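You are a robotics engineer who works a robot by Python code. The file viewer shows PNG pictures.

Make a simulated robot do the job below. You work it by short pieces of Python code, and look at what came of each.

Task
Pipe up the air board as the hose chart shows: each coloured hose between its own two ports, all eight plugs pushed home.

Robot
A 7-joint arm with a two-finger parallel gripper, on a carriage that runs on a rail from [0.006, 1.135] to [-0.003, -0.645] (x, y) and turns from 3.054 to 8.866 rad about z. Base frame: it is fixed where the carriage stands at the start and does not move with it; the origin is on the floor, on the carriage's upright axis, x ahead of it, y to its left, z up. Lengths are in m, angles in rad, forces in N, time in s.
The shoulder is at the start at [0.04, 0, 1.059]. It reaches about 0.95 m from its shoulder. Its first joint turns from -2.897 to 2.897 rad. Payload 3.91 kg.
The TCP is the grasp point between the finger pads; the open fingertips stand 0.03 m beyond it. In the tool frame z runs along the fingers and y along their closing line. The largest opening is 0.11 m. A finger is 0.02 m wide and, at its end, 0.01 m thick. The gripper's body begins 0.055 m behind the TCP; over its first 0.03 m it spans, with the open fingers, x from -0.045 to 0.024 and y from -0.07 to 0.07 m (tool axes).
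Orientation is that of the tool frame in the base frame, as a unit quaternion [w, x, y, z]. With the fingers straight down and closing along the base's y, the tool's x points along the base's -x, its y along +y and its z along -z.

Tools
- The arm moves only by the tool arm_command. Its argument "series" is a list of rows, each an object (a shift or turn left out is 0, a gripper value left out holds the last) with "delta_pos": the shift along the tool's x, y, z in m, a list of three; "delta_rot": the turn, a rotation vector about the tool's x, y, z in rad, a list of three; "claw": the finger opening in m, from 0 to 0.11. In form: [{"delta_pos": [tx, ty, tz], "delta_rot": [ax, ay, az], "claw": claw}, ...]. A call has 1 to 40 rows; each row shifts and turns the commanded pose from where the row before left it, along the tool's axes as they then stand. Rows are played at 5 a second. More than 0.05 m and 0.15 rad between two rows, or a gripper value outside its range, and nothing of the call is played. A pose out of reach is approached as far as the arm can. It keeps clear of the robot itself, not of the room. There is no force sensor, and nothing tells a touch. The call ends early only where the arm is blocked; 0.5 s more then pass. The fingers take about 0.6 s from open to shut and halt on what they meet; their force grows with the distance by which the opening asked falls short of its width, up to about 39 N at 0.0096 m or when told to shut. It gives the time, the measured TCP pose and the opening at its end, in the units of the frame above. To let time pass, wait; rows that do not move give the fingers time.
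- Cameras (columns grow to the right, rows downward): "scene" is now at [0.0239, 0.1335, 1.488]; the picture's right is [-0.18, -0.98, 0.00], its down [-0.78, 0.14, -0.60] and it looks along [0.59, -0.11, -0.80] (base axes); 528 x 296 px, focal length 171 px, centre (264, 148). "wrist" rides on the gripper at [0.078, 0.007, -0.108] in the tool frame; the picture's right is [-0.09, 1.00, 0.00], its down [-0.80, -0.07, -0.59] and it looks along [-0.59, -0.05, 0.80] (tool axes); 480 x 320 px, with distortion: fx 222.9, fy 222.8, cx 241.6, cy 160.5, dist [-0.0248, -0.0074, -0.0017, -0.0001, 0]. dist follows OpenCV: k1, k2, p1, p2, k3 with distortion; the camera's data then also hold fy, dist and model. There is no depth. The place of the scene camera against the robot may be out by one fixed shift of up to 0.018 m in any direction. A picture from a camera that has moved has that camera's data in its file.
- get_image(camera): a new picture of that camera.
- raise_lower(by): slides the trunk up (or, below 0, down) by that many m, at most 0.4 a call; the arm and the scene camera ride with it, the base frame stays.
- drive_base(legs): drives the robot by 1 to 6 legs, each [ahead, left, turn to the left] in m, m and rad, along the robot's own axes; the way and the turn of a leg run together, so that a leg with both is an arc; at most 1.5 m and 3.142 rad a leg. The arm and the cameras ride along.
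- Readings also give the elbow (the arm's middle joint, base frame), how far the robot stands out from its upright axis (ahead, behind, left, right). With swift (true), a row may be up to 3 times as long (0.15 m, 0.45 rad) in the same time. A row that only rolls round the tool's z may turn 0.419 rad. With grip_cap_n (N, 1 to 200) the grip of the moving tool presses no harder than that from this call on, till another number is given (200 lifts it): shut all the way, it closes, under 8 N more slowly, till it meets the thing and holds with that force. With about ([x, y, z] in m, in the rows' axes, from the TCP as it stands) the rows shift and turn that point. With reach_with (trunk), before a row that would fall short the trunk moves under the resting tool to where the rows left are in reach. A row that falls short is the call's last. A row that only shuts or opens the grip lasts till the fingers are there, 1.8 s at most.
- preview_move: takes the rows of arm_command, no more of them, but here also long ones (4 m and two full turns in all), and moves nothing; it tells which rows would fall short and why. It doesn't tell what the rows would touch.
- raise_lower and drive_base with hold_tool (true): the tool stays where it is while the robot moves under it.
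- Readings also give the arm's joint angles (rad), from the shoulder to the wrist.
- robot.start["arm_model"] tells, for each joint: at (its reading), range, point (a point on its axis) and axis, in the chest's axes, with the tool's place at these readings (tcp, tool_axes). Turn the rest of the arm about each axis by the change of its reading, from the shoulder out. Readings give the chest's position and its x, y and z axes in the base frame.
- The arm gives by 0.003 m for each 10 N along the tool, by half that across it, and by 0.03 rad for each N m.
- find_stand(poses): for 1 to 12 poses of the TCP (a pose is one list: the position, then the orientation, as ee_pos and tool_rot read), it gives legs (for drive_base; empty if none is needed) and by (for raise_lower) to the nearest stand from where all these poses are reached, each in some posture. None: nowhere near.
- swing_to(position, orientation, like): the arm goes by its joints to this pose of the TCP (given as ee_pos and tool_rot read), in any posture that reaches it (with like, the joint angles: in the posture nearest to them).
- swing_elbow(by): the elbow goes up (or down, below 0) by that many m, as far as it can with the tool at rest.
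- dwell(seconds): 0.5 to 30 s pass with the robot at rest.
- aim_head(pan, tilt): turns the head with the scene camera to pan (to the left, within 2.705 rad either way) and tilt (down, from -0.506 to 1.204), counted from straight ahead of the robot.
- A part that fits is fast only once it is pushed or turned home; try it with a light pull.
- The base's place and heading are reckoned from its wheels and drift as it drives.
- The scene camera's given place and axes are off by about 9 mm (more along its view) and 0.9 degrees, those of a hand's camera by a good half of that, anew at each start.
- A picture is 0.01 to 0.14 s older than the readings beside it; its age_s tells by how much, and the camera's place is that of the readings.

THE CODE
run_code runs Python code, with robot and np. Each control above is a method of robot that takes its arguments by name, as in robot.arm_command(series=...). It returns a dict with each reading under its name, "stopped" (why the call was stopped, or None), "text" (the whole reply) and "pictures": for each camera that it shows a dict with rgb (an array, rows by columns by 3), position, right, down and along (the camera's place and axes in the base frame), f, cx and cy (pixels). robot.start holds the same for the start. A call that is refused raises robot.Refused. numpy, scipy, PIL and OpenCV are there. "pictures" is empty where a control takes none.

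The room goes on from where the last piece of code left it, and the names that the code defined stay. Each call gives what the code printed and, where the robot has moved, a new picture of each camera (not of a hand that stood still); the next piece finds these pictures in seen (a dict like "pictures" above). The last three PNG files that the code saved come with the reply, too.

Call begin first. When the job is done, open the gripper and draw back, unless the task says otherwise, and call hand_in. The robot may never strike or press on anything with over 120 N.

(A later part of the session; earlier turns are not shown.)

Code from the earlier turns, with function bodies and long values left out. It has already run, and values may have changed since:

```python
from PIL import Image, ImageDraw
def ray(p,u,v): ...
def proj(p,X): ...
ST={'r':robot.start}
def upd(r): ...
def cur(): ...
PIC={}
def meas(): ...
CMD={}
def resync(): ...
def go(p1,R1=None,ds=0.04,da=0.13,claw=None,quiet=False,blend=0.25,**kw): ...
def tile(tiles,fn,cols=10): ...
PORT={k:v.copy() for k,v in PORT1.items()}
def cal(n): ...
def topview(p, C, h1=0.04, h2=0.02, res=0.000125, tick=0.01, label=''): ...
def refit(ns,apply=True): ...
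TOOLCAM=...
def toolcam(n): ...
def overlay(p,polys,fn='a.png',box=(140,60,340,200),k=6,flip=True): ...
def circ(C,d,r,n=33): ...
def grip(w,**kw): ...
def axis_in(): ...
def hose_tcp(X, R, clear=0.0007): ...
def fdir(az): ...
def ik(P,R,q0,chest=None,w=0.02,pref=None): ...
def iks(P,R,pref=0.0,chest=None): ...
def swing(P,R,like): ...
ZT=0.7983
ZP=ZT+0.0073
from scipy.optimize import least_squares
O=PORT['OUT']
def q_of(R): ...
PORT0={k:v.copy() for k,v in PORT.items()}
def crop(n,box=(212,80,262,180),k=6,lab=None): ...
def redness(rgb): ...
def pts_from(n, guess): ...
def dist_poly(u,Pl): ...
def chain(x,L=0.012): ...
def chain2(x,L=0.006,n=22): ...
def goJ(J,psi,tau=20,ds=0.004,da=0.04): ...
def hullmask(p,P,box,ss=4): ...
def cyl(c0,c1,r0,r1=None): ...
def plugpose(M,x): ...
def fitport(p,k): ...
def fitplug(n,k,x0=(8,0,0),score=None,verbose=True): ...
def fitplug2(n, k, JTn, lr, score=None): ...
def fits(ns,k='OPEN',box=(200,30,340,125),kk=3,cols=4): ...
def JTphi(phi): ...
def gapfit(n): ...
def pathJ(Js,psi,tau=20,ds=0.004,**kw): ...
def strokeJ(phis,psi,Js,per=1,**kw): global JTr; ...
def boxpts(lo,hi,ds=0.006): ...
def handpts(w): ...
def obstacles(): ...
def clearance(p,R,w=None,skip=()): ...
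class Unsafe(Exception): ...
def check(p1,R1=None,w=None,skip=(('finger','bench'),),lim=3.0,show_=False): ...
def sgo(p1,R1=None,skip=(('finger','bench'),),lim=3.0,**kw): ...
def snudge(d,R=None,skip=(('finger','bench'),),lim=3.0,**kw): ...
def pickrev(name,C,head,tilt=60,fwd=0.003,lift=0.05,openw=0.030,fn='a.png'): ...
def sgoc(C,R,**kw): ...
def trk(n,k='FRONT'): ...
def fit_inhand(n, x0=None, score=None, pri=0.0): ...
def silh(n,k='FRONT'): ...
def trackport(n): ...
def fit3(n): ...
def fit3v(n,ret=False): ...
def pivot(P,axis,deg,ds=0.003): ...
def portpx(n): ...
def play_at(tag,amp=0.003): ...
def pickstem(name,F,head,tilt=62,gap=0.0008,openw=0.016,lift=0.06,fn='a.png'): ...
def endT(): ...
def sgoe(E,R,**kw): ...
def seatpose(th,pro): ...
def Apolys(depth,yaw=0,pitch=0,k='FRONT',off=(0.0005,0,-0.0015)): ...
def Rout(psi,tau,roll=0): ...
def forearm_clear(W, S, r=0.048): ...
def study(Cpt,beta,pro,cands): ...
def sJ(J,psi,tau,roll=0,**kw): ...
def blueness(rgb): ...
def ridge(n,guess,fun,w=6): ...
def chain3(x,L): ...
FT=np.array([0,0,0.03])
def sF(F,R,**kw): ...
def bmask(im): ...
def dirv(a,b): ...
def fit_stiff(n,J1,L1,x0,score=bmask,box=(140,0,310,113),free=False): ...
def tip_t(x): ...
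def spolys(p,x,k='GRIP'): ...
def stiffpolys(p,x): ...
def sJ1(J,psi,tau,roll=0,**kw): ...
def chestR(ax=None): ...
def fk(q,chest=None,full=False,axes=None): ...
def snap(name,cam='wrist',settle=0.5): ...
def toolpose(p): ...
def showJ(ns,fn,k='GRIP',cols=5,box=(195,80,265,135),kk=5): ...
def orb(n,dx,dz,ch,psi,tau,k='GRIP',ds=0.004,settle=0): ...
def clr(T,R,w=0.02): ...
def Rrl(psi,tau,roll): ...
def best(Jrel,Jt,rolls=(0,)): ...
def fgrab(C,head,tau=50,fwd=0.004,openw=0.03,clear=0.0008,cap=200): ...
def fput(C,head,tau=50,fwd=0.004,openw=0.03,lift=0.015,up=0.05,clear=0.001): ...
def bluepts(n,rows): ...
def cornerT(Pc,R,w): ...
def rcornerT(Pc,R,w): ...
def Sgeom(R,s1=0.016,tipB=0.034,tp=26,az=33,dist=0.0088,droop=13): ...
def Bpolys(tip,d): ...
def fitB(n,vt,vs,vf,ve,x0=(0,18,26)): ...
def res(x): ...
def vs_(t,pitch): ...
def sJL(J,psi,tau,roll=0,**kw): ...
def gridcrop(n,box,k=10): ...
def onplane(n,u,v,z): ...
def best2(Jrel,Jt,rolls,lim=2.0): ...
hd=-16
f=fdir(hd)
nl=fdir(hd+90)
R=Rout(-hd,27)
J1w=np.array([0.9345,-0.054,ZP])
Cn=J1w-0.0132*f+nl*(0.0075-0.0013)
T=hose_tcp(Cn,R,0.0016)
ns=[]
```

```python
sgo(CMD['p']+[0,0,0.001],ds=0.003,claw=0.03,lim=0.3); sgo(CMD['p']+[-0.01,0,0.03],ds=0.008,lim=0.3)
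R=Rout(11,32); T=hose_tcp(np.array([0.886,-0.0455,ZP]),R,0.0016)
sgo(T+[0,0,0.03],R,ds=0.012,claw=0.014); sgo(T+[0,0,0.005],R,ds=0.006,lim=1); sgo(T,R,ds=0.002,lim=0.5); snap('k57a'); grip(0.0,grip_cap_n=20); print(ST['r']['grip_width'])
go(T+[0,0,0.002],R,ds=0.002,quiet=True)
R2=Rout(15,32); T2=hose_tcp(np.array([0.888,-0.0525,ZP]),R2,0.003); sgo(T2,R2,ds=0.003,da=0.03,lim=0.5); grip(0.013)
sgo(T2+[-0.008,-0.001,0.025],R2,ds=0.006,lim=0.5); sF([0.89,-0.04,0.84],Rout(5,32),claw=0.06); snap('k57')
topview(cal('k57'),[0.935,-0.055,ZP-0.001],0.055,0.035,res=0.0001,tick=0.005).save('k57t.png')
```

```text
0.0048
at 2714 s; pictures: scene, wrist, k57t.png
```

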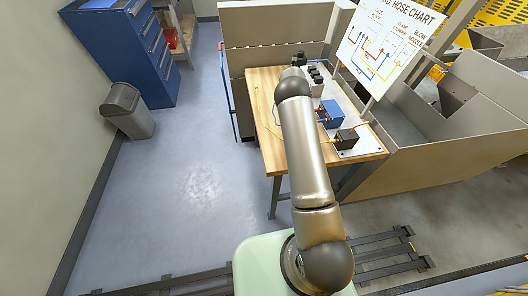

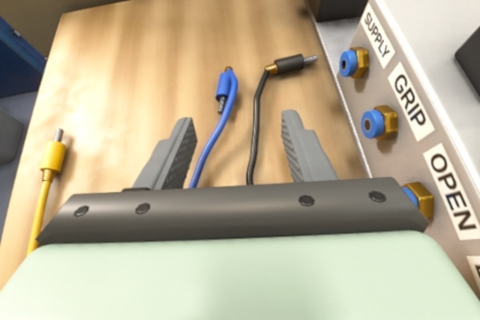

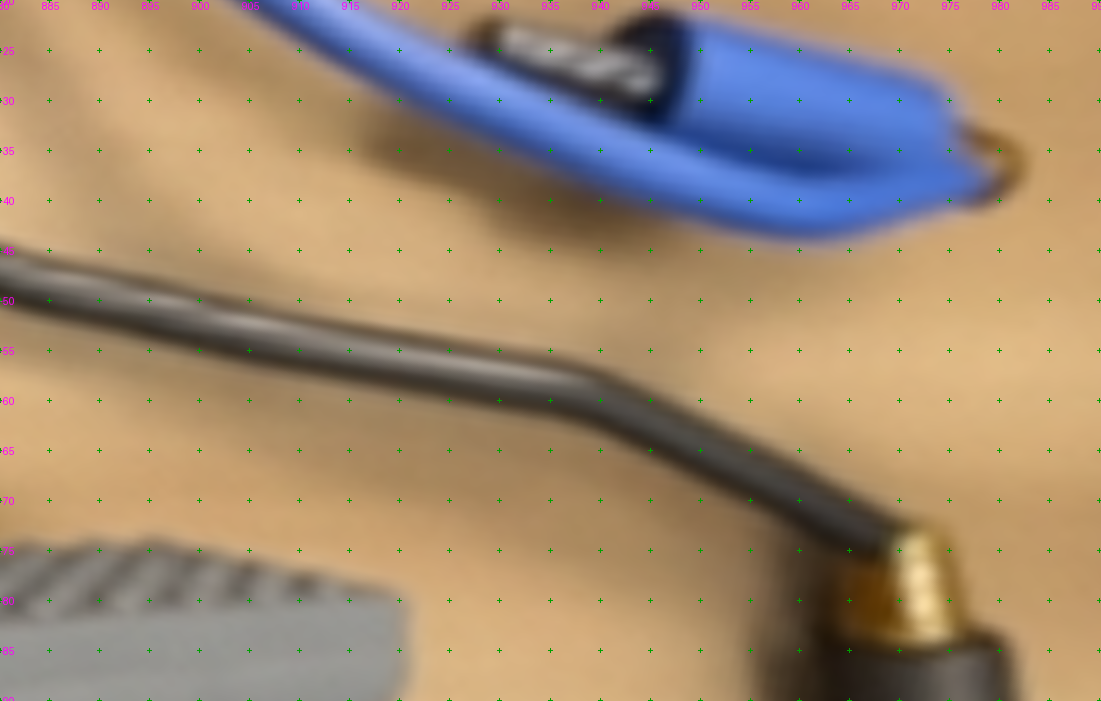

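```python
hd=-14; f=fdir(hd); nl=fdir(hd+90); R=Rout(-hd,26); Fs=np.array([0.945,-0.028,ZP])-nl*0.0013
T=hose_tcp(Fs-0.0078*f,R,0.0012)
sgo(T-f*0.003+[0,0,0.032],R,ds=0.012,claw=0.026,lim=1); sgo(T-f*0.003+[0,0,0.004],R,ds=0.006,lim=1); sgo(T,R,ds=0.002,lim=0.5); snap('k58a'); print(meas()[0]+meas()[1]@np.array([-0.01,0,0.03]))
grip(0.0,grip_cap_n=8); snap('k58b'); print(ST['r']['grip_width'])
sgo(T+[0,0,0.02],R,ds=0.008,lim=0.5); snap('k58c')
tile([crop(n,(195,65,295,170),k=5) for n in ['k58a','k58b','k58c']],'k58.png',3)
topview(cal('k58c'),[0.935,-0.055,ZT+0.0045],0.045,0.025,res=0.0001,tick=0.005).save('k58t.png')
```

```text
go err mm [ 0.2 -0.5  4.2] deg [-0.31 -0.31 -0.17]
[ 0.9374 -0.028   0.8039]
0.0052
at 2723 s; pictures: scene, wrist, k58.png, k58t.png
```

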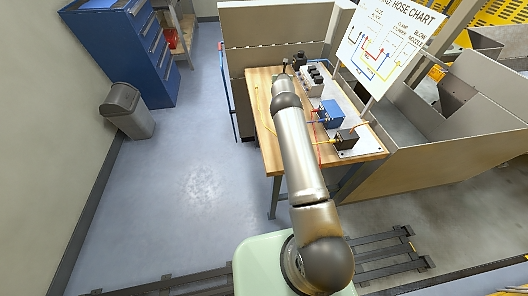

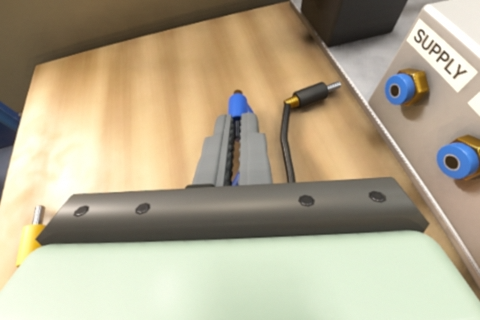

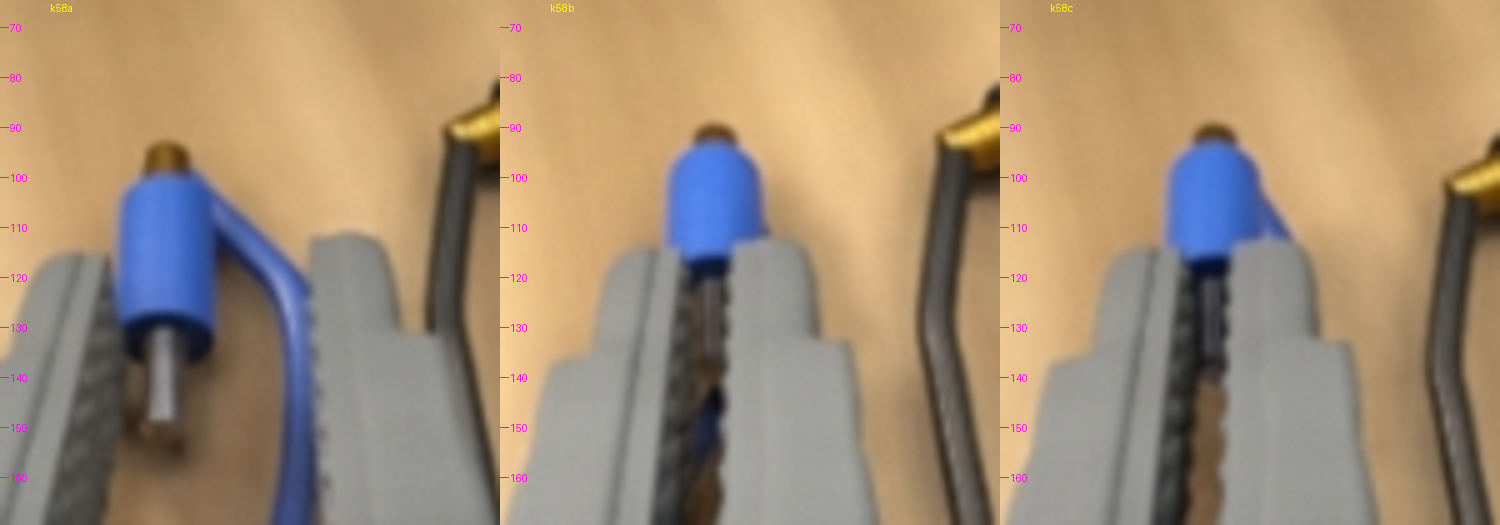

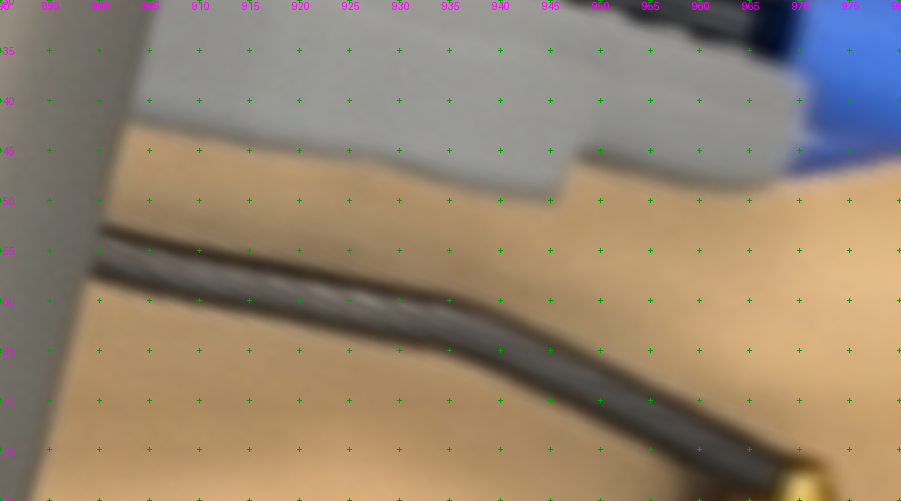

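```python
grip(0.0,grip_cap_n=200); sgo(CMD['p']+[0,0,0.02],ds=0.008); snap('k59'); print(ST['r']['grip_width'])
gridcrop('k59',(215,75,265,165),k=11).save('k59.png')
```

```text
0.0043
at 2725 s; pictures: scene, wrist, k59.png
```

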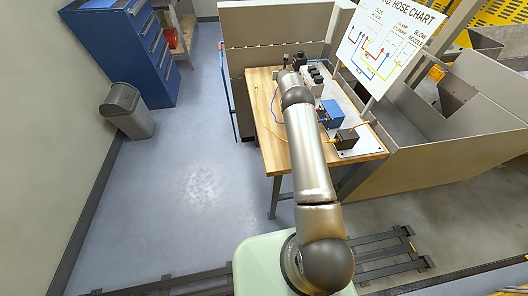

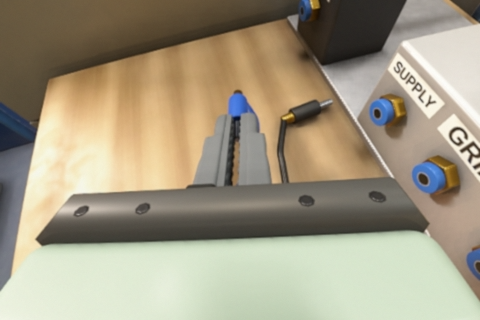

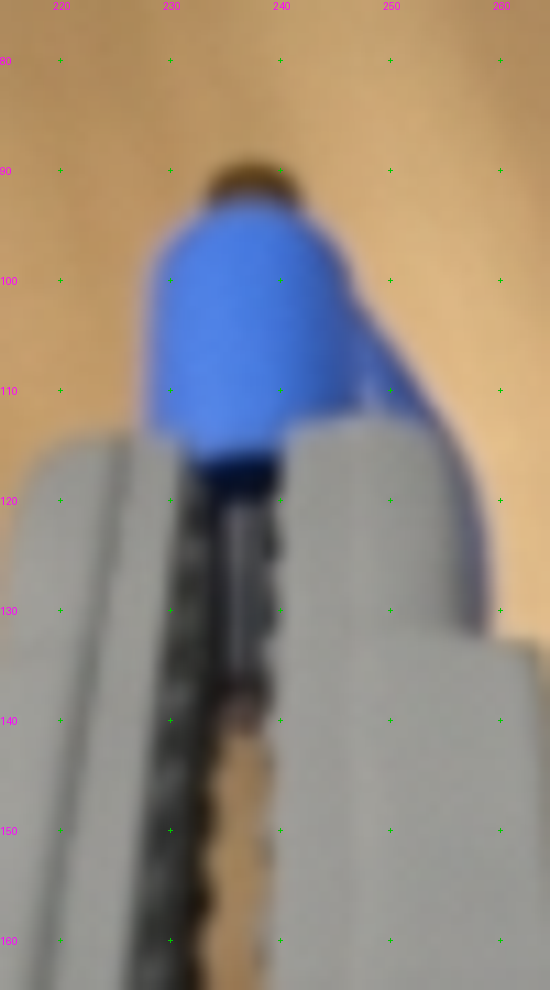

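```python
def fitB2(vt,vs,vf,ve,bias=2.0):
    p=toolcam('k59')
    def mod(x):
        d=np.array([np.sin(np.radians(x[2])),0,np.cos(np.radians(x[2]))]); return np.array([x[0],-0.5,x[1]])/1000,d
    def res(x):
        t,d=mod(x); nn=np.array([d[2],0,-d[0]])
        P=[t+nn*0.003,t+d*0.016+nn*0.00735,t+d*0.042+nn*0.00735,t+d*0.0525+nn*0.0032]
        return (proj(p,np.array(P))[:,1]-bias-np.array([vt,vs,vf,ve]))/0.3
    r=least_squares(res,[0,20,20]); t,d=mod(r.x); print('B tip',r.x[:2].round(1),'pitch',r.x[2].round(1),r.fun.round(2),'sd',np.sqrt(np.diag(np.linalg.inv(r.jac.T@r.jac))).round(1),'shoulder',((t+d*0.016)*1000).round(1)); return t,d
fitB2(140.3,117.6,89.3,83.2); fitB2(136.5,115.8,92.3,89.0)
```

```text
B tip [-9.1 21.5] pitch 27.2 [ 0.14 -0.3   0.39 -0.23] sd [1.9 3.4 1.5] shoulder [-1.8 -0.5 35.8]
B tip [-6.2 20.8] pitch 16.7 [ 0.33 -0.74  0.99 -0.59] sd [2.3 4.2 1.4] shoulder [-1.6 -0.5 36.2]
at 2725 s; pictures: none, as the robot has not moved
```

```python
R=Rout(5,28); T=hose_tcp(np.array([0.935,0.055,ZP]),R,0.0085)
sgo(T+[0,0,0.03],R,ds=0.015); sgo(T,R,ds=0.005); grip(0.02); sgo(T+[-0.012,0,0.03],R,ds=0.008)
sF([0.895,-0.062,0.83],Rout(20,30),claw=0.04); snap('k60')
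topview(cal('k60'),[0.945,-0.068,ZT+0.0052],0.04,0.022,res=0.00008,tick=0.005).save('k60t.png'); print(ST['r']['joint angles'])
```

```text
[-0.04, 1.101, -0.436, 1.093, 2.142, 0.044, 1.431]
at 2733 s; pictures: scene, wrist, k60t.png
```

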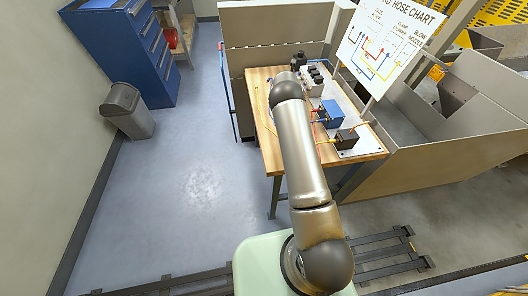

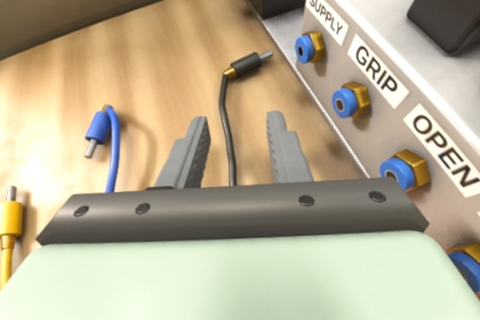

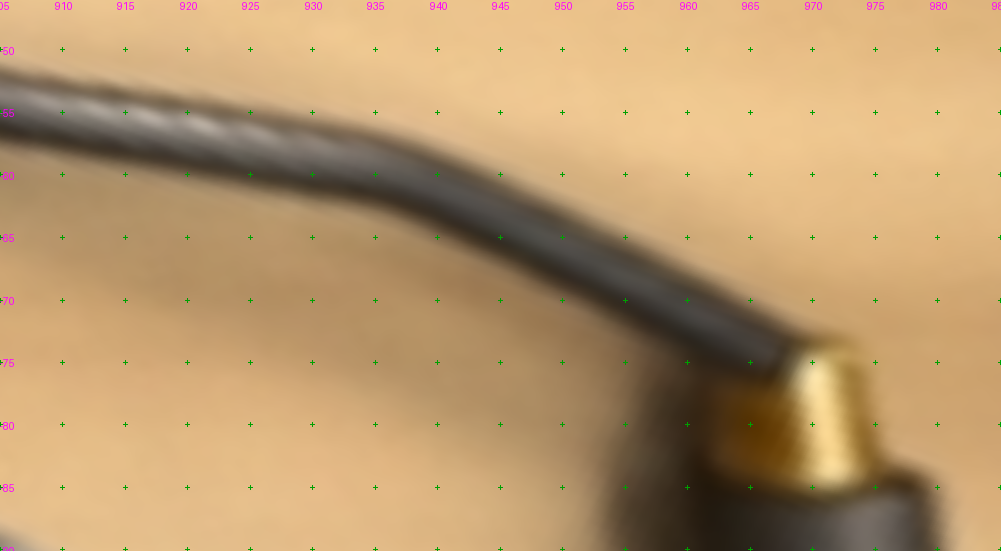

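```python
hd=-19; f=fdir(hd); nl=fdir(hd+90); R=Rout(-hd,26); J1w=np.array([0.9365,-0.060,ZP])
T=hose_tcp(J1w-nl*0.0010,R,0.0013)
sgo(T+[0,0,0.02],R,ds=0.012,claw=0.016,lim=1); sgo(T+[0,0,0.004],R,ds=0.005,lim=1); sgo(T,R,ds=0.002,lim=0.5); sgo(T,R,ds=0.002,lim=0.5); snap('k61a'); print(meas()[0]+meas()[1]@np.array([-0.01,0,0.03]))
grip(0.0,grip_cap_n=10); grip(0.0,grip_cap_n=200); snap('k61b'); print(ST['r']['grip_width'])
sgo(T+[0,0,0.07],R,ds=0.01,lim=0.5); snap('k61c',settle=1.5)
tile([gridcrop(n,(212,80,262,160),k=10) for n in ['k61a','k61b','k61c']],'k61.png',3)
topview(cal('k61a'),[0.945,-0.064,ZT+0.0052],0.04,0.022,res=0.00008,tick=0.005).save('k61t.png')
```

```text
[ 0.9359 -0.061   0.8005]
0.0049
at 2743 s; pictures: scene, wrist, k61.png, k61t.png
```

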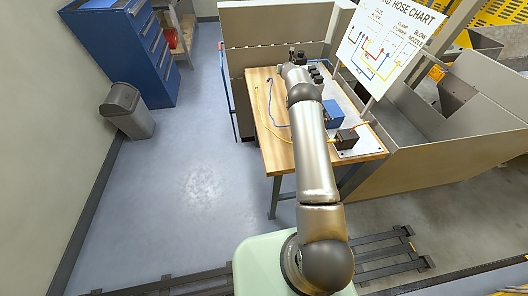

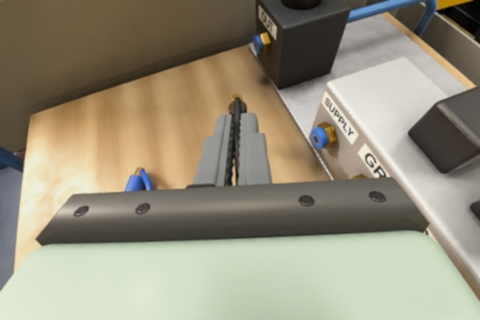

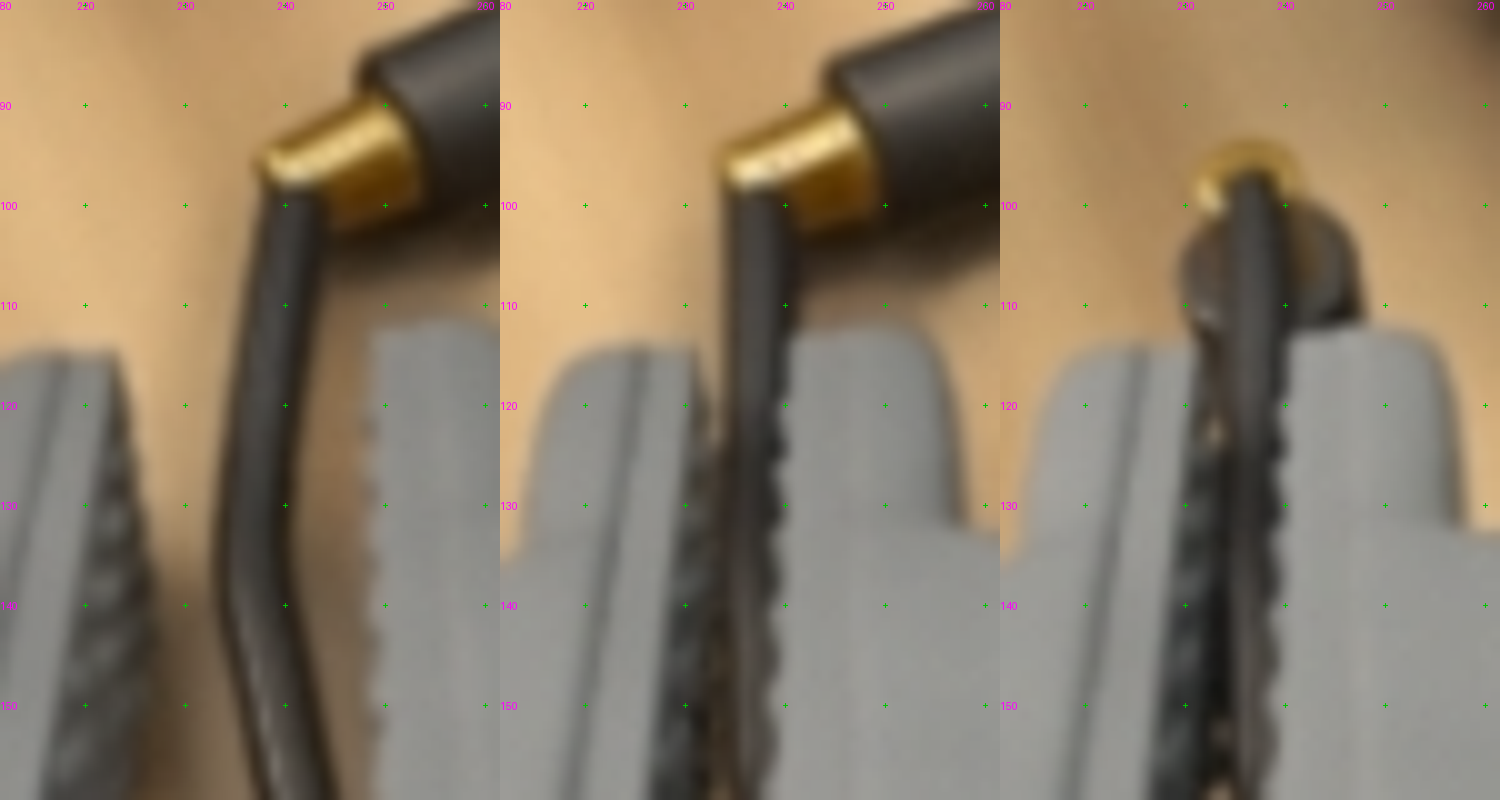

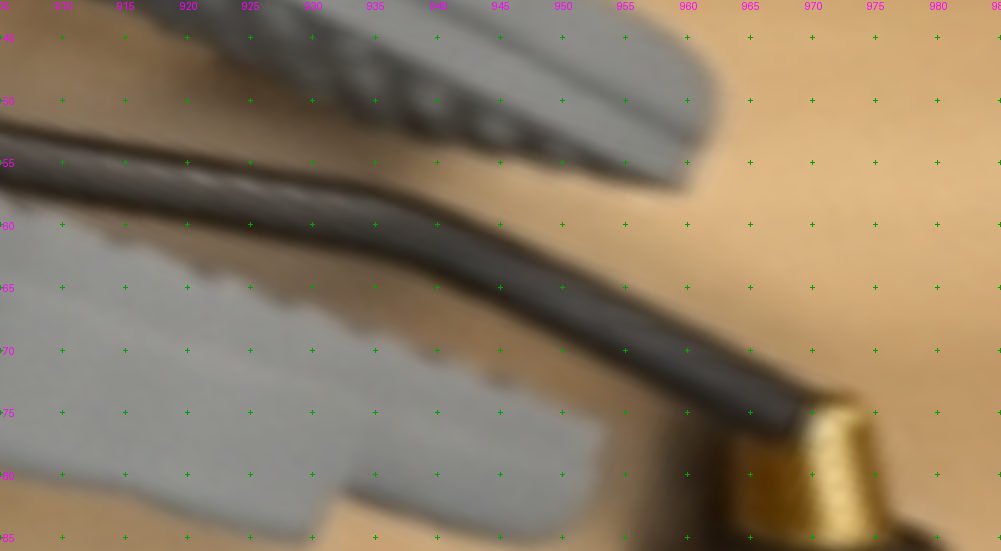

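```python
J1T=np.array([-0.0069,0,0.0296]); LK=0.0351
def J0t(pitch,yaw=0): return J1T+LK*dirv(pitch,yaw)
print(proj(TOOLCAM,[J0t(29.5),J0t(15),J0t(0),J0t(-5),J0t(0,-10)]).round(1))
sF([0.90,-0.03,0.90],Rout(12,15))
r=upd(robot.drive_base(legs=[[0,-0.18,-0.016]],hold_tool=True)); resync(); print(r['text'])
```

```text
[[237.1  97.1]
 [238.2 105.3]
 [239.2 114.9]
 [239.5 118.2]
 [232.  115.7]]
time_s: 2752.2
ee_pos: [0.8713, -0.0174, 0.9087]
tool_rot: [0.065, 0.789, -0.086, 0.605]
grip_width: 0.0049
joint angles: [-0.67, 1.267, -1.112, 1.251, 2.88, 0.22, 1.316]
elbow: [0.3487, 0.1432, 1.059]
trunk travel left (down, up): [-0.405, 0.185]
robot x, y, heading: [-0.0004, -0.0593, -0.0]
stands out: [0.905, 0.209, 1.404, 0.796]
chest position: [-0.0012, -0.0582, 0.9607]
chest axes: [[1.0, -0.0031, 0.0], [0.0031, 1.0, 0.0], [0.0, 0.0, 1.0]]
head pan, tilt: [-0.213, 0.946]
at 2753 s; pictures: scene, wrist
```

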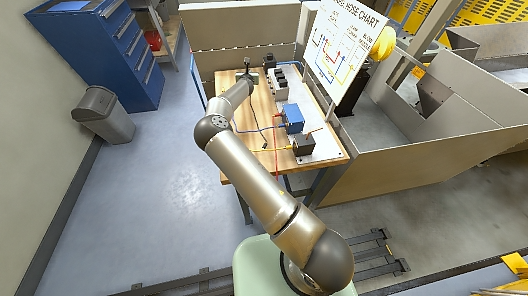

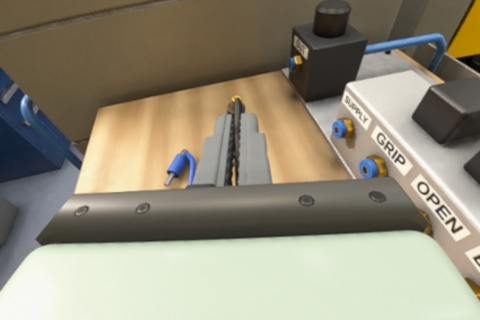

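```python
Ob=PORT0['OUT'].copy(); Ob[2]=0.851
Jt=J0t(3)
for nm,Jr,(psi,tau,roll) in [('hang',(-3,-4,59),(6,5,-30)),('low',(-5,48,-15),(5,7,-20)),('push',(-4,41,0),(6,3,-15))]:
    R=Rout(psi,tau,roll); T=Ob+np.array(Jr)/1000-R@Jt; W=T-0.205*R[:,2]
    print(nm,W.round(4),np.linalg.norm(W-[0.0388,-0.058,0.93]).round(4))
    for q in iks(T,R,chest=[-0.0012,-0.058,0.93])[:4]: print('   ',q.round(2))
R=Rout(40,15); T=PORT0['SUPPLY']+[0.003,-0.005,-0.013]-R@J0t(29.5)
for q in iks(T,R)[:4]: print('sup',q.round(2))
print(clearance(T,R)[:4])
```

```text
hang [ 0.7812 -0.1028  0.9379] 0.7438
    [-0.    1.45 -0.48  0.26 -0.21 -0.03 -2.98]
    [ 0.06  1.43  0.    0.26  0.9  -0.06  1.73]
    [-0.    1.45 -0.5   0.26  2.84  0.03  0.27]
    [ 0.06  1.43 -0.    0.26 -2.25  0.06 -1.41]
low [ 0.7798 -0.0564  0.8736] 0.7432
    [-0.12  1.54 -0.84  0.32  0.35 -0.07 -2.98]
    [-0.01  1.5   0.    0.29  0.71 -0.14  2.1 ]
    [-0.01  1.5   0.    0.29 -2.43  0.14 -1.04]
    [-0.12  1.6  -1.16  0.26  2.84  0.03  1.13]
push [ 0.7793 -0.059   0.87  ] 0.7429
    [-0.15  1.57 -1.04  0.34  0.64 -0.13 -2.98]
    [-0.    1.5   0.    0.31  0.51 -0.21  2.38]
    [-0.12  1.69 -1.87  0.26  2.84  0.03  1.92]
    [-0.    1.5   0.    0.31 -2.63  0.21 -0.76]
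sup [-0.14  1.21 -0.    0.94 -1.76  0.82 -1.02]
sup [-0.14  1.21  0.    0.94  1.38 -0.82  2.12]
[(4.6, 'finger', 'cGRIP'), (13.7, 'body', 'bench'), (14.0, 'finger', 'cSUPPLY'), (15.6, 'finger', 'valve')]
at 2753 s; pictures: none, as the robot has not moved
```

```python
sF([0.87,-0.03,0.94],Rout(20,15))
R=Rout(30,15); T=np.array([0.87,-0.03,0.94])-R@FT
q=[q for q in iks(T,R) if q[5]<0 and 0<q[4]<2.2 and abs(q[2])<0.2][0]; print(q.round(2)); swing(T,R,q)
sF([0.87,-0.045,0.895],Rout(40,15)); snap('k62')
sF([0.83,-0.04,0.885],Rout(58,12)); snap('k63')
sF([0.93,-0.06,0.90],Rout(22,12)); snap('k64')
refit(['k62','k63','k64']); print(PORT['SUPPLY'],PORT['OUT'],ST['r']['joint angles'])
```

```text
[-0.22  0.92  0.    1.21  1.33 -0.74  2.12]
Traceback (most recent call last):
  File "code328", line 3, in <module>
    q=[q for q in iks(T,R) if q[5]<0 and 0<q[4]<2.2 and abs(q[2])<0.2][0]; print(q.round(2)); swing(T,R,q)
                                                                                              ~~~~~^^^^^^^
  File "code54", line 3, in swing
    r=upd(robot.swing_to(position=[float(v) for v in P],orientation=R2q(R),like=[float(v) for v in like])); resync(); rep()
          ~~~~~~~~~~~~~~^^^^^^^^^^^^^^^^^^^^^^^^^^^^^^^^^^^^^^^^^^^^^^^^^^^^^^^^^^^^^^^^^^^^^^^^^^^^^^^^^
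Refused: it found no way there; nothing moved
at 2760 s; pictures: scene, wrist
```

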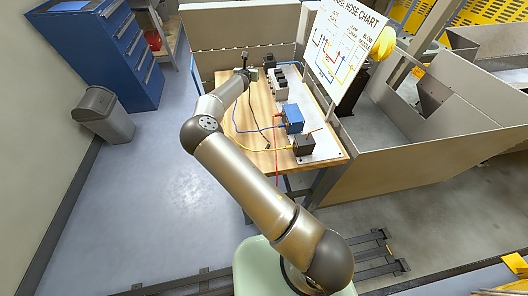

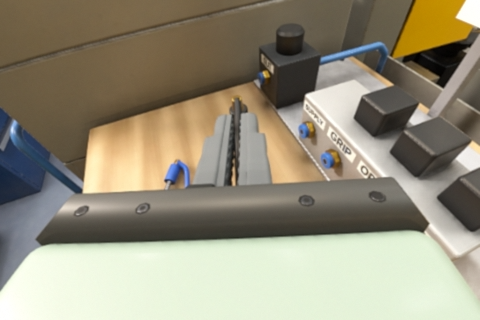

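```python
print(ST['r']['joint angles'],ST['r']['elbow'])
r=upd(robot.swing_elbow(by=0.15)); resync(); print(ST['r']['joint angles'],ST['r']['elbow'],r['stopped'],cur()[0])
```

```text
[-0.764, 1.199, -1.162, 1.342, 2.878, 0.087, 1.34] [0.3229, 0.1608, 1.0814]
[-0.764, 1.201, -1.162, 1.34, 2.878, 0.089, 1.34] [0.3249, 0.1612, 1.0867] None [ 0.8427 -0.0205  0.945 ]
at 2764 s; pictures: scene, wrist
```

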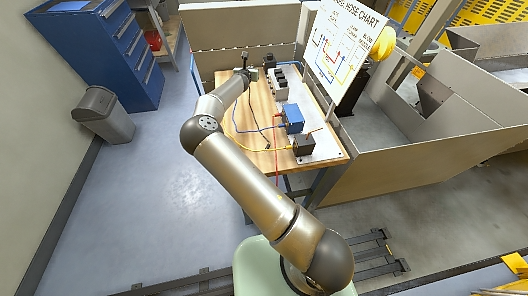

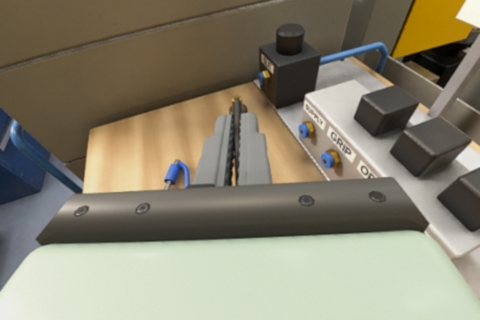

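```python
def swingseq(T,R,prefs,seed):
    q=np.array(seed,float)
    for pr in prefs:
        q0=q.copy(); q0[2]=pr; q,e=ik(T,R,q0,w=0.002,pref=pr); print('to',q.round(2),round(e,4))
        try: swing(T,R,q)
        except robot.Refused as ex: print(ex); return False
    return True
R=Rout(26,17); T=np.array([0.87,-0.03,0.95])-R@FT
swingseq(T,R,[-0.85,-0.4,0.0],[-0.6,1.1,-0.85,1.3,1.9,-0.2,2.0])
```

```text
to [-0.65  1.04 -0.85  1.25  1.95 -0.22  2.04] 0.0
t 2765.7 pos [0.8448, -0.018, 0.9588] q [0.131, 0.784, -0.181, 0.579] w 0.0049 j [-0.646, 1.035, -0.841, 1.253, 1.937, -0.225, 2.053] elb [0.327, 0.1198, 1.1341] chest [0.0006, -0.0595, 0.9604]
to [-0.43  0.91 -0.4   1.26  1.52 -0.46  2.16] 0.0
t 2767.6 pos [0.8452, -0.0184, 0.9594] q [0.133, 0.784, -0.182, 0.578] w 0.005 j [-0.405, 0.899, -0.358, 1.251, 1.506, -0.478, 2.149] elb [0.3398, 0.0532, 1.1694] chest [-0.001, -0.0593, 0.9601]
to [-0.2   0.87 -0.    1.25  1.32 -0.64  2.1 ] 0.0
t 2769.3 pos [0.8424, -0.017, 0.9582] q [0.134, 0.783, -0.181, 0.579] w 0.005 j [-0.204, 0.873, -0.002, 1.25, 1.328, -0.644, 2.096] elb [0.3473, 0.0061, 1.1747] chest [-0.001, -0.0592, 0.9604]
at 2770 s; pictures: scene, wrist
```

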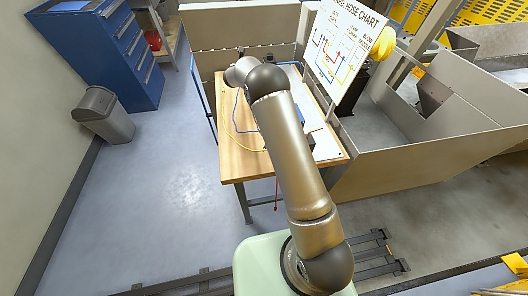

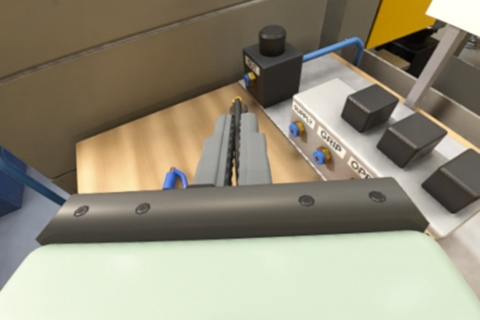

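```python
sF([0.87,-0.045,0.895],Rout(40,15)); snap('k62')
sF([0.83,-0.04,0.885],Rout(58,12)); snap('k63')
sF([0.94,-0.06,0.90],Rout(22,12)); snap('k64')
refit(['k62','k63','k64']); print(PORT['SUPPLY'],PORT['OUT'],ST['r']['joint angles'],ST['r']['elbow'])
Gp=[(circ(PORT[k],axis_in(),r_),(0,255,0)) for k in PORT for r_ in (0.0037,0.0085)]
p=cal('k64'); u,v=proj(p,PORT['OUT'])[0].astype(int); p2=cal('k62'); u2,v2=proj(p2,PORT['SUPPLY'])[0].astype(int)
tile([overlay(p,Gp,None,box=(u-25,v-25,u+25,v+25),k=12,flip=False),overlay(p2,Gp,None,box=(u2-25,v2-25,u2+25,v2+25),k=12,flip=False)],'k64.png',2)
```

```text
refit [('k62', 'OPEN'), ('k62', 'GRIP'), ('k62', 'SUPPLY'), ('k63', 'BLOW'), ('k63', 'OPEN'), ('k63', 'GRIP'), ('k63', 'SUPPLY'), ('k64', 'SUPPLY')] shift mm [ 0.7 -0.5 -0.4] yaw deg 0.08 cost 3.0
[ 0.9202 -0.1221  0.8502] [ 1.0518 -0.1241  0.8507] [-0.154, 1.121, -0.061, 0.956, 1.143, -0.534, 2.234] [0.3934, -0.0085, 1.0959]
at 2782 s; pictures: scene, wrist, k64.png
```

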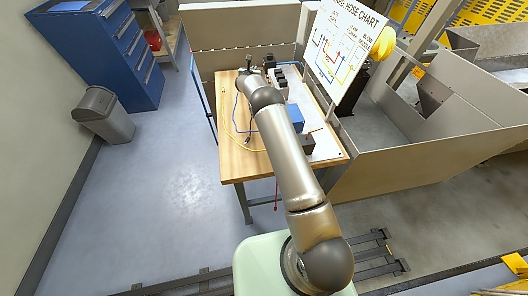

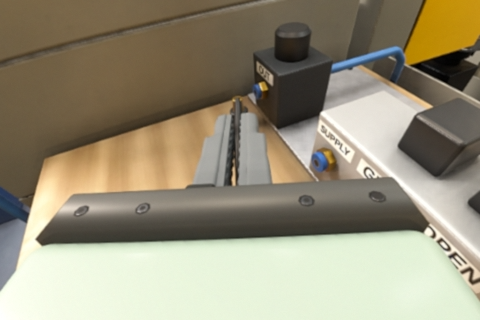

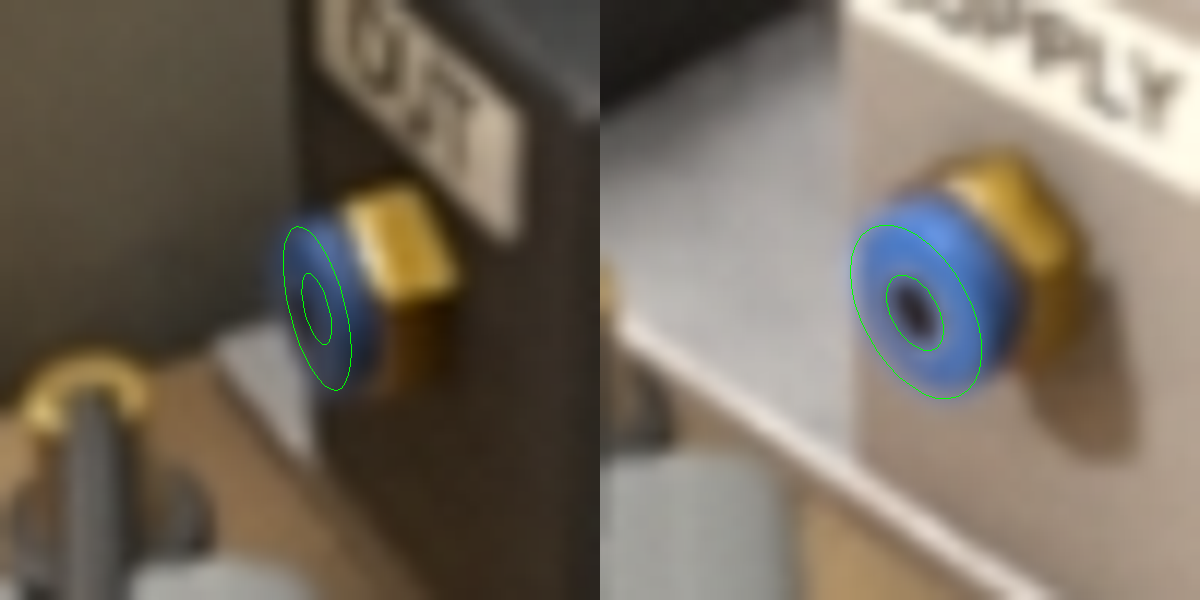

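```python
JT=J0t(29.0)
def sJ(J,psi,tau,roll=0,**kw):
    R=Rout(psi,tau,roll); kw.setdefault('ds',0.012); kw.setdefault('da',0.08); return sgo(np.array(J)-R@JT,R,**kw)
def Jm(): p,R=meas(); return p+R@JT
def Jc(): return CMD['p']+CMD['R']@JT
S=PORT['SUPPLY']
sJ(S+[0,0.03,0.02],32,12); sJ(S+[0,0.010,0.0065],32,12,ds=0.005); sJ(S+[0,0.007,0.0065],32,12,ds=0.003)
ns=[]
for i in range(8):
    n='k65_%d'%i; snap(n,settle=0.5); ns.append(n); print(i,((Jc()-S)*1000).round(1),((Jm()-S)*1000).round(1),((Jm()-Jc())*1000).round(2),ST['r']['grip_width'])
    if i<7: snudge([0,-0.0012,0],lim=1.5)
tile([gridcrop(n,(222,82,262,122),k=9) for n in ns],'k65.png',4)
```

```text
0 [0.2 7.2 6.5] [0.6 7.6 6.2] [ 0.46  0.46 -0.22] 0.005
1 [0.2 6.  6.5] [0.4 5.1 7.9] [ 0.25 -0.88  1.41] 0.0049
2 [0.2 4.8 6.5] [0.7 5.2 6.9] [0.51 0.38 0.47] 0.0049
3 [0.2 3.6 6.5] [0.7 2.7 7. ] [ 0.56 -0.9   0.56] 0.0049
4 [0.2 2.4 6.5] [0.9 1.7 7.2] [ 0.7  -0.63  0.72] 0.0049
5 [0.2 1.2 6.5] [1.2 0.4 7. ] [ 1.07 -0.82  0.52] 0.0049
6 [ 0.2 -0.   6.5] [ 1.1 -1.   6.8] [ 0.95 -1.02  0.3 ] 0.0049
7 [ 0.2 -1.2  6.5] [ 1.  -0.9  6.4] [ 0.8   0.34 -0.04] 0.0049
at 2800 s; pictures: scene, wrist, k65.png
```

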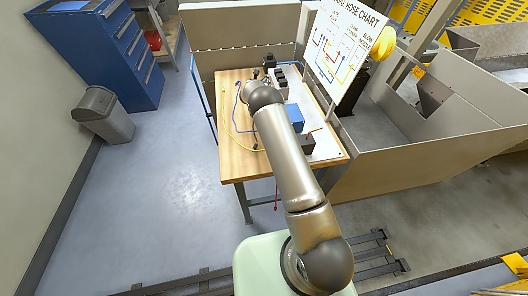

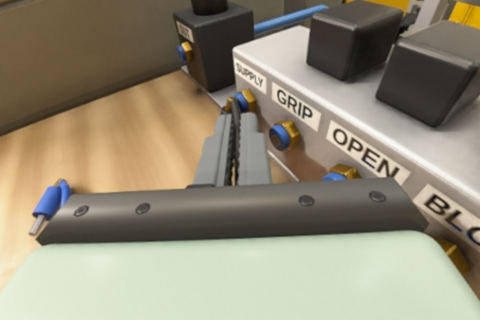

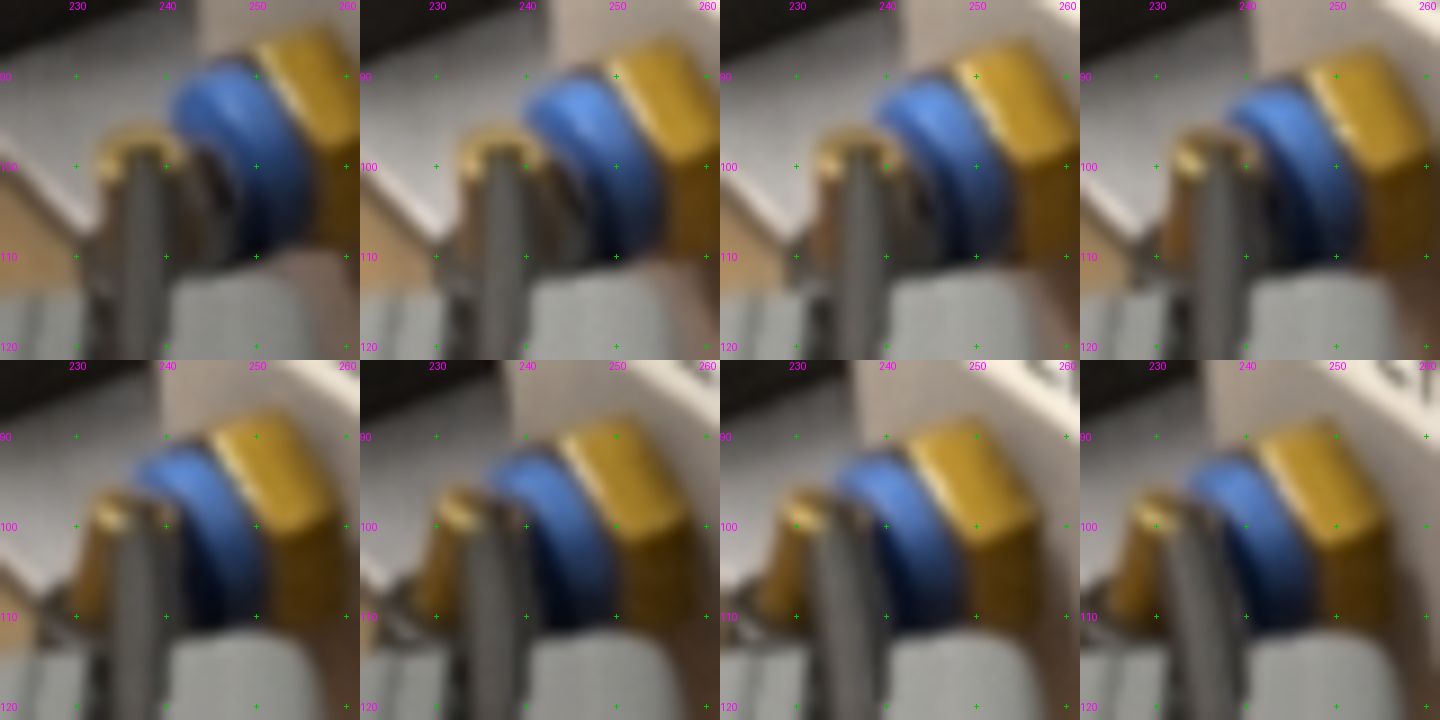

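```python
sJ(S+[0,0.03,0.02],32,12,ds=0.005); snap('k66a'); grip(0.0,grip_cap_n=2); snap('k66b',settle=1); grip(0.0,grip_cap_n=200); snap('k66c')
tile([gridcrop(n,(222,82,262,122),k=9) for n in ['k66a','k66b','k66c']],'k66.png',3)
JTo=np.array([0.0166,0.0019,0.0754]); line=[]
for n,p in PIC.items():
    if 'tcp' not in p or n.startswith('k'): continue
    J=p['tcp']+p['R']@JTo; e=(J-O)*1000
    if abs(e[0])<8 and e[1]<70 and e[2]<80: line.append('%s(%.0f,%.0f,%.0f)'%(n,*e))
print(' '.join(line))
```

```text
c1(-7,51,-6) e1(-3,36,36) e2(-5,45,21) e3(-5,46,6) a3(2,26,47) a4(4,34,42) a5(3,43,36) a6(4,38,32) a7(2,44,21) a8(3,46,12) a9(4,47,3) a45(-1,33,41) a84(-2,47,13) a60(0,41,32) a72(-3,46,23) c0(-7,50,4) c3(-8,69,-11) a24(-2,21,50) a34(-1,27,45) f0_0(3,34,32) f1_0(3,33,36) f2_0(-3,47,1) f0_1(2,42,22) f1_1(2,42,21) f1_2(1,45,6) f1_3(-4,45,3) f2_1(-2,43,27) f0_2(-5,42,31) f2_2(-2,46,19) f3_0(-3,46,5) f4_0(-5,46,3) i3(-3,50,-14) i4(-3,49,-16) l4(-6,25,3) l5(-7,28,-0)
at 2806 s; pictures: scene, wrist, k66.png
```

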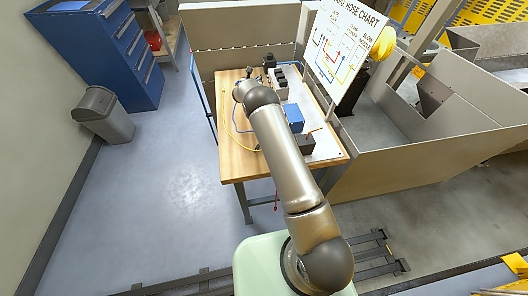

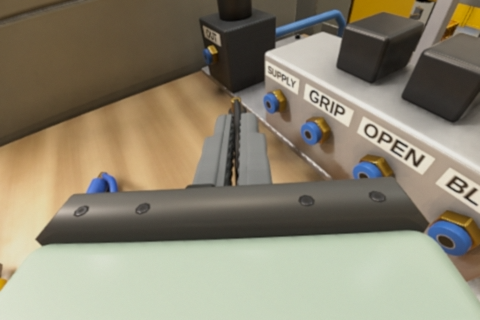

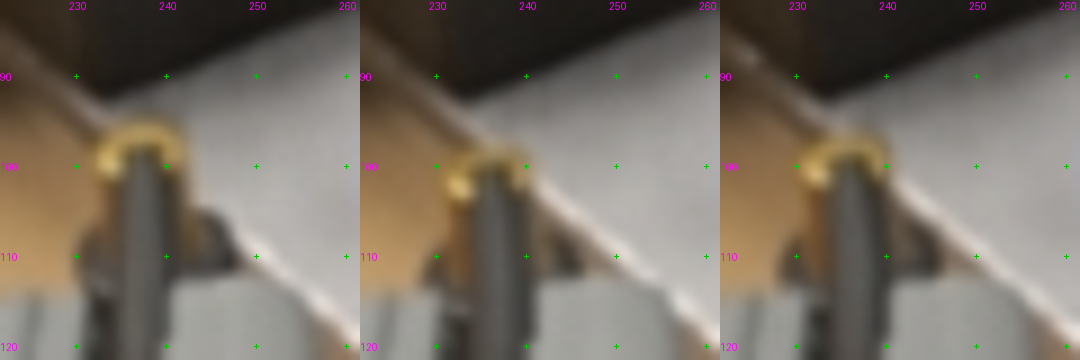

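```python
Fc=np.array([0.90,-0.02,0.92]); ns=[]
for roll,cap in [(0,200),(-75,200),(-75,3),(-75,200),(0,200)]:
    sF(Fc,Rout(30,14,roll),da=0.12); grip(0.0,grip_cap_n=cap); n='k67_%d'%len(ns); snap(n,settle=1.0); ns.append(n); print(roll,cap,ST['r']['grip_width'],ST['r']['joint angles'])
tile([gridcrop(n,(215,82,250,127),k=9) for n in ns],'k67.png',5)
```

```text
0 200 0.005 [-0.234, 1.042, -0.007, 1.033, 1.377, -0.738, 2.056]
-75 200 0.0049 [-0.274, 1.049, -0.093, 1.03, 1.433, -0.698, 0.761]
-75 3 0.0058 [-0.274, 1.049, -0.093, 1.03, 1.433, -0.698, 0.763]
-75 200 0.0052 [-0.274, 1.045, -0.094, 1.037, 1.431, -0.7, 0.766]
0 200 0.0052 [-0.243, 1.044, -0.03, 1.037, 1.382, -0.728, 2.068]
at 2827 s; pictures: scene, wrist, k67.png
```

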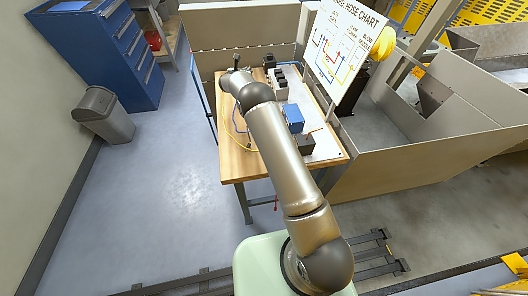

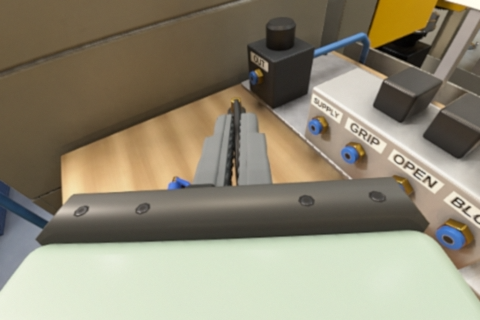

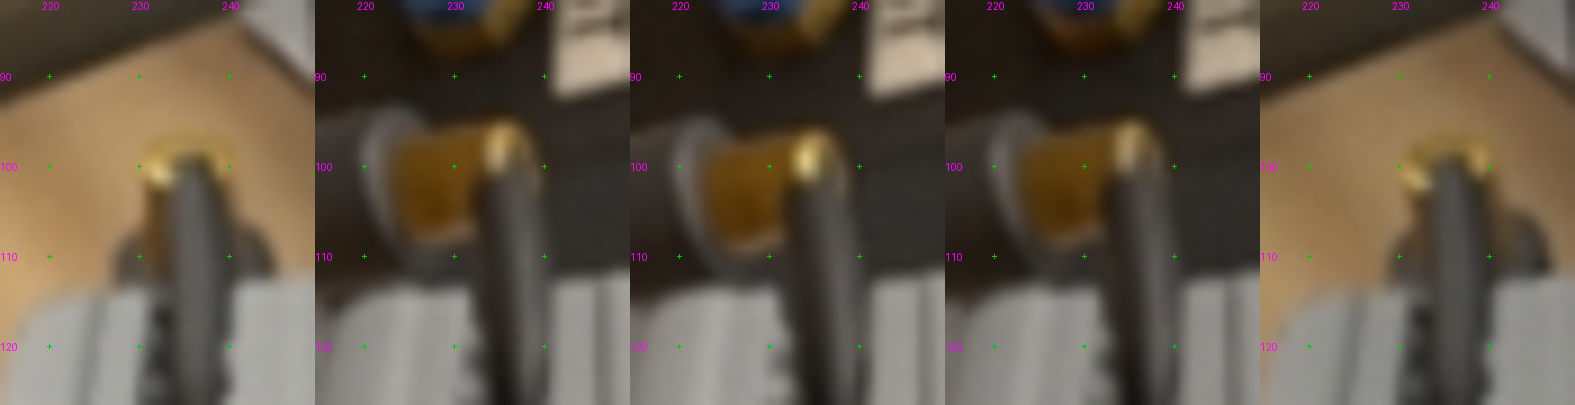

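```python
def JfromPix(u,v):
    o,r_=ray(TOOLCAM,u,v); b=(o-J1T)@r_; c=(o-J1T)@(o-J1T)-LK**2; D=np.sqrt(max(b*b-c,0))
    return min((o+(-b+D)*r_,o+(-b-D)*r_),key=lambda X:np.linalg.norm(X-JT))
JT=JfromPix(235.8,100.0); print(JT)
LP=0.050
def Aline(J,d): return [(circ(J+d*s,d,r_),(0,255,255)) for s,r_ in((0,0.0032),(0.008,0.00735),(0.034,0.00735),(0.034,0.003),(0.050,0.003))]
def portp(M): return [(circ(M,axis_in(),0.0037),(0,255,0)),(circ(M,axis_in(),0.0085),(0,255,0)),(circ(M+axis_in()*0.0065,axis_in(),0.0085),(0,255,0))]
def view(n,M,h=28,k=8,polys=True,lab=True,J=True):
    p=cal(n); uv=proj(p,M)[0]; uj=proj(p,p['t']+p['Rt']@JT)[0]; c=(uv if not J else (uv*0.62+uj*0.38)).round().astype(int)
    im=overlay(p,portp(M) if polys else [],None,box=(c[0]-h,c[1]-h,c[0]+h,c[1]+h),k=k,flip=False)
    if lab: ImageDraw.Draw(im).text((2,2),'%s %s'%(n,((p['t']+p['Rt']@JT-M)*1000).round(1)),fill=(255,0,0))
    return im
M=PORT['SUPPLY']; PO=(22,10,-55)
sJ(M+[0,0.03,0.066],*PO,da=0.12); sJ(M+[0,-0.003,0.066],*PO,ds=0.008); sJ(M+[0,-0.003,0.0625],*PO,ds=0.003); snap('m0',settle=3)
p=cal('m0'); J=p['t']+p['Rt']@JT; print((J-M)*1000,clearance(CMD['p'],CMD['R'])[:2])
overlay(p,portp(M)+Aline(J,np.array([0,0,-1.])),'m0.png',box=(160,75,260,165),k=10,flip=False)
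```

```text
[ 0.0076 -0.0014  0.0615]
[ 0.6534 -1.8891 62.4293] [(26.0, 'finger', 'valve'), (27.7, 'body', 'valve')]
at 2839 s; pictures: scene, wrist, m0.png
```

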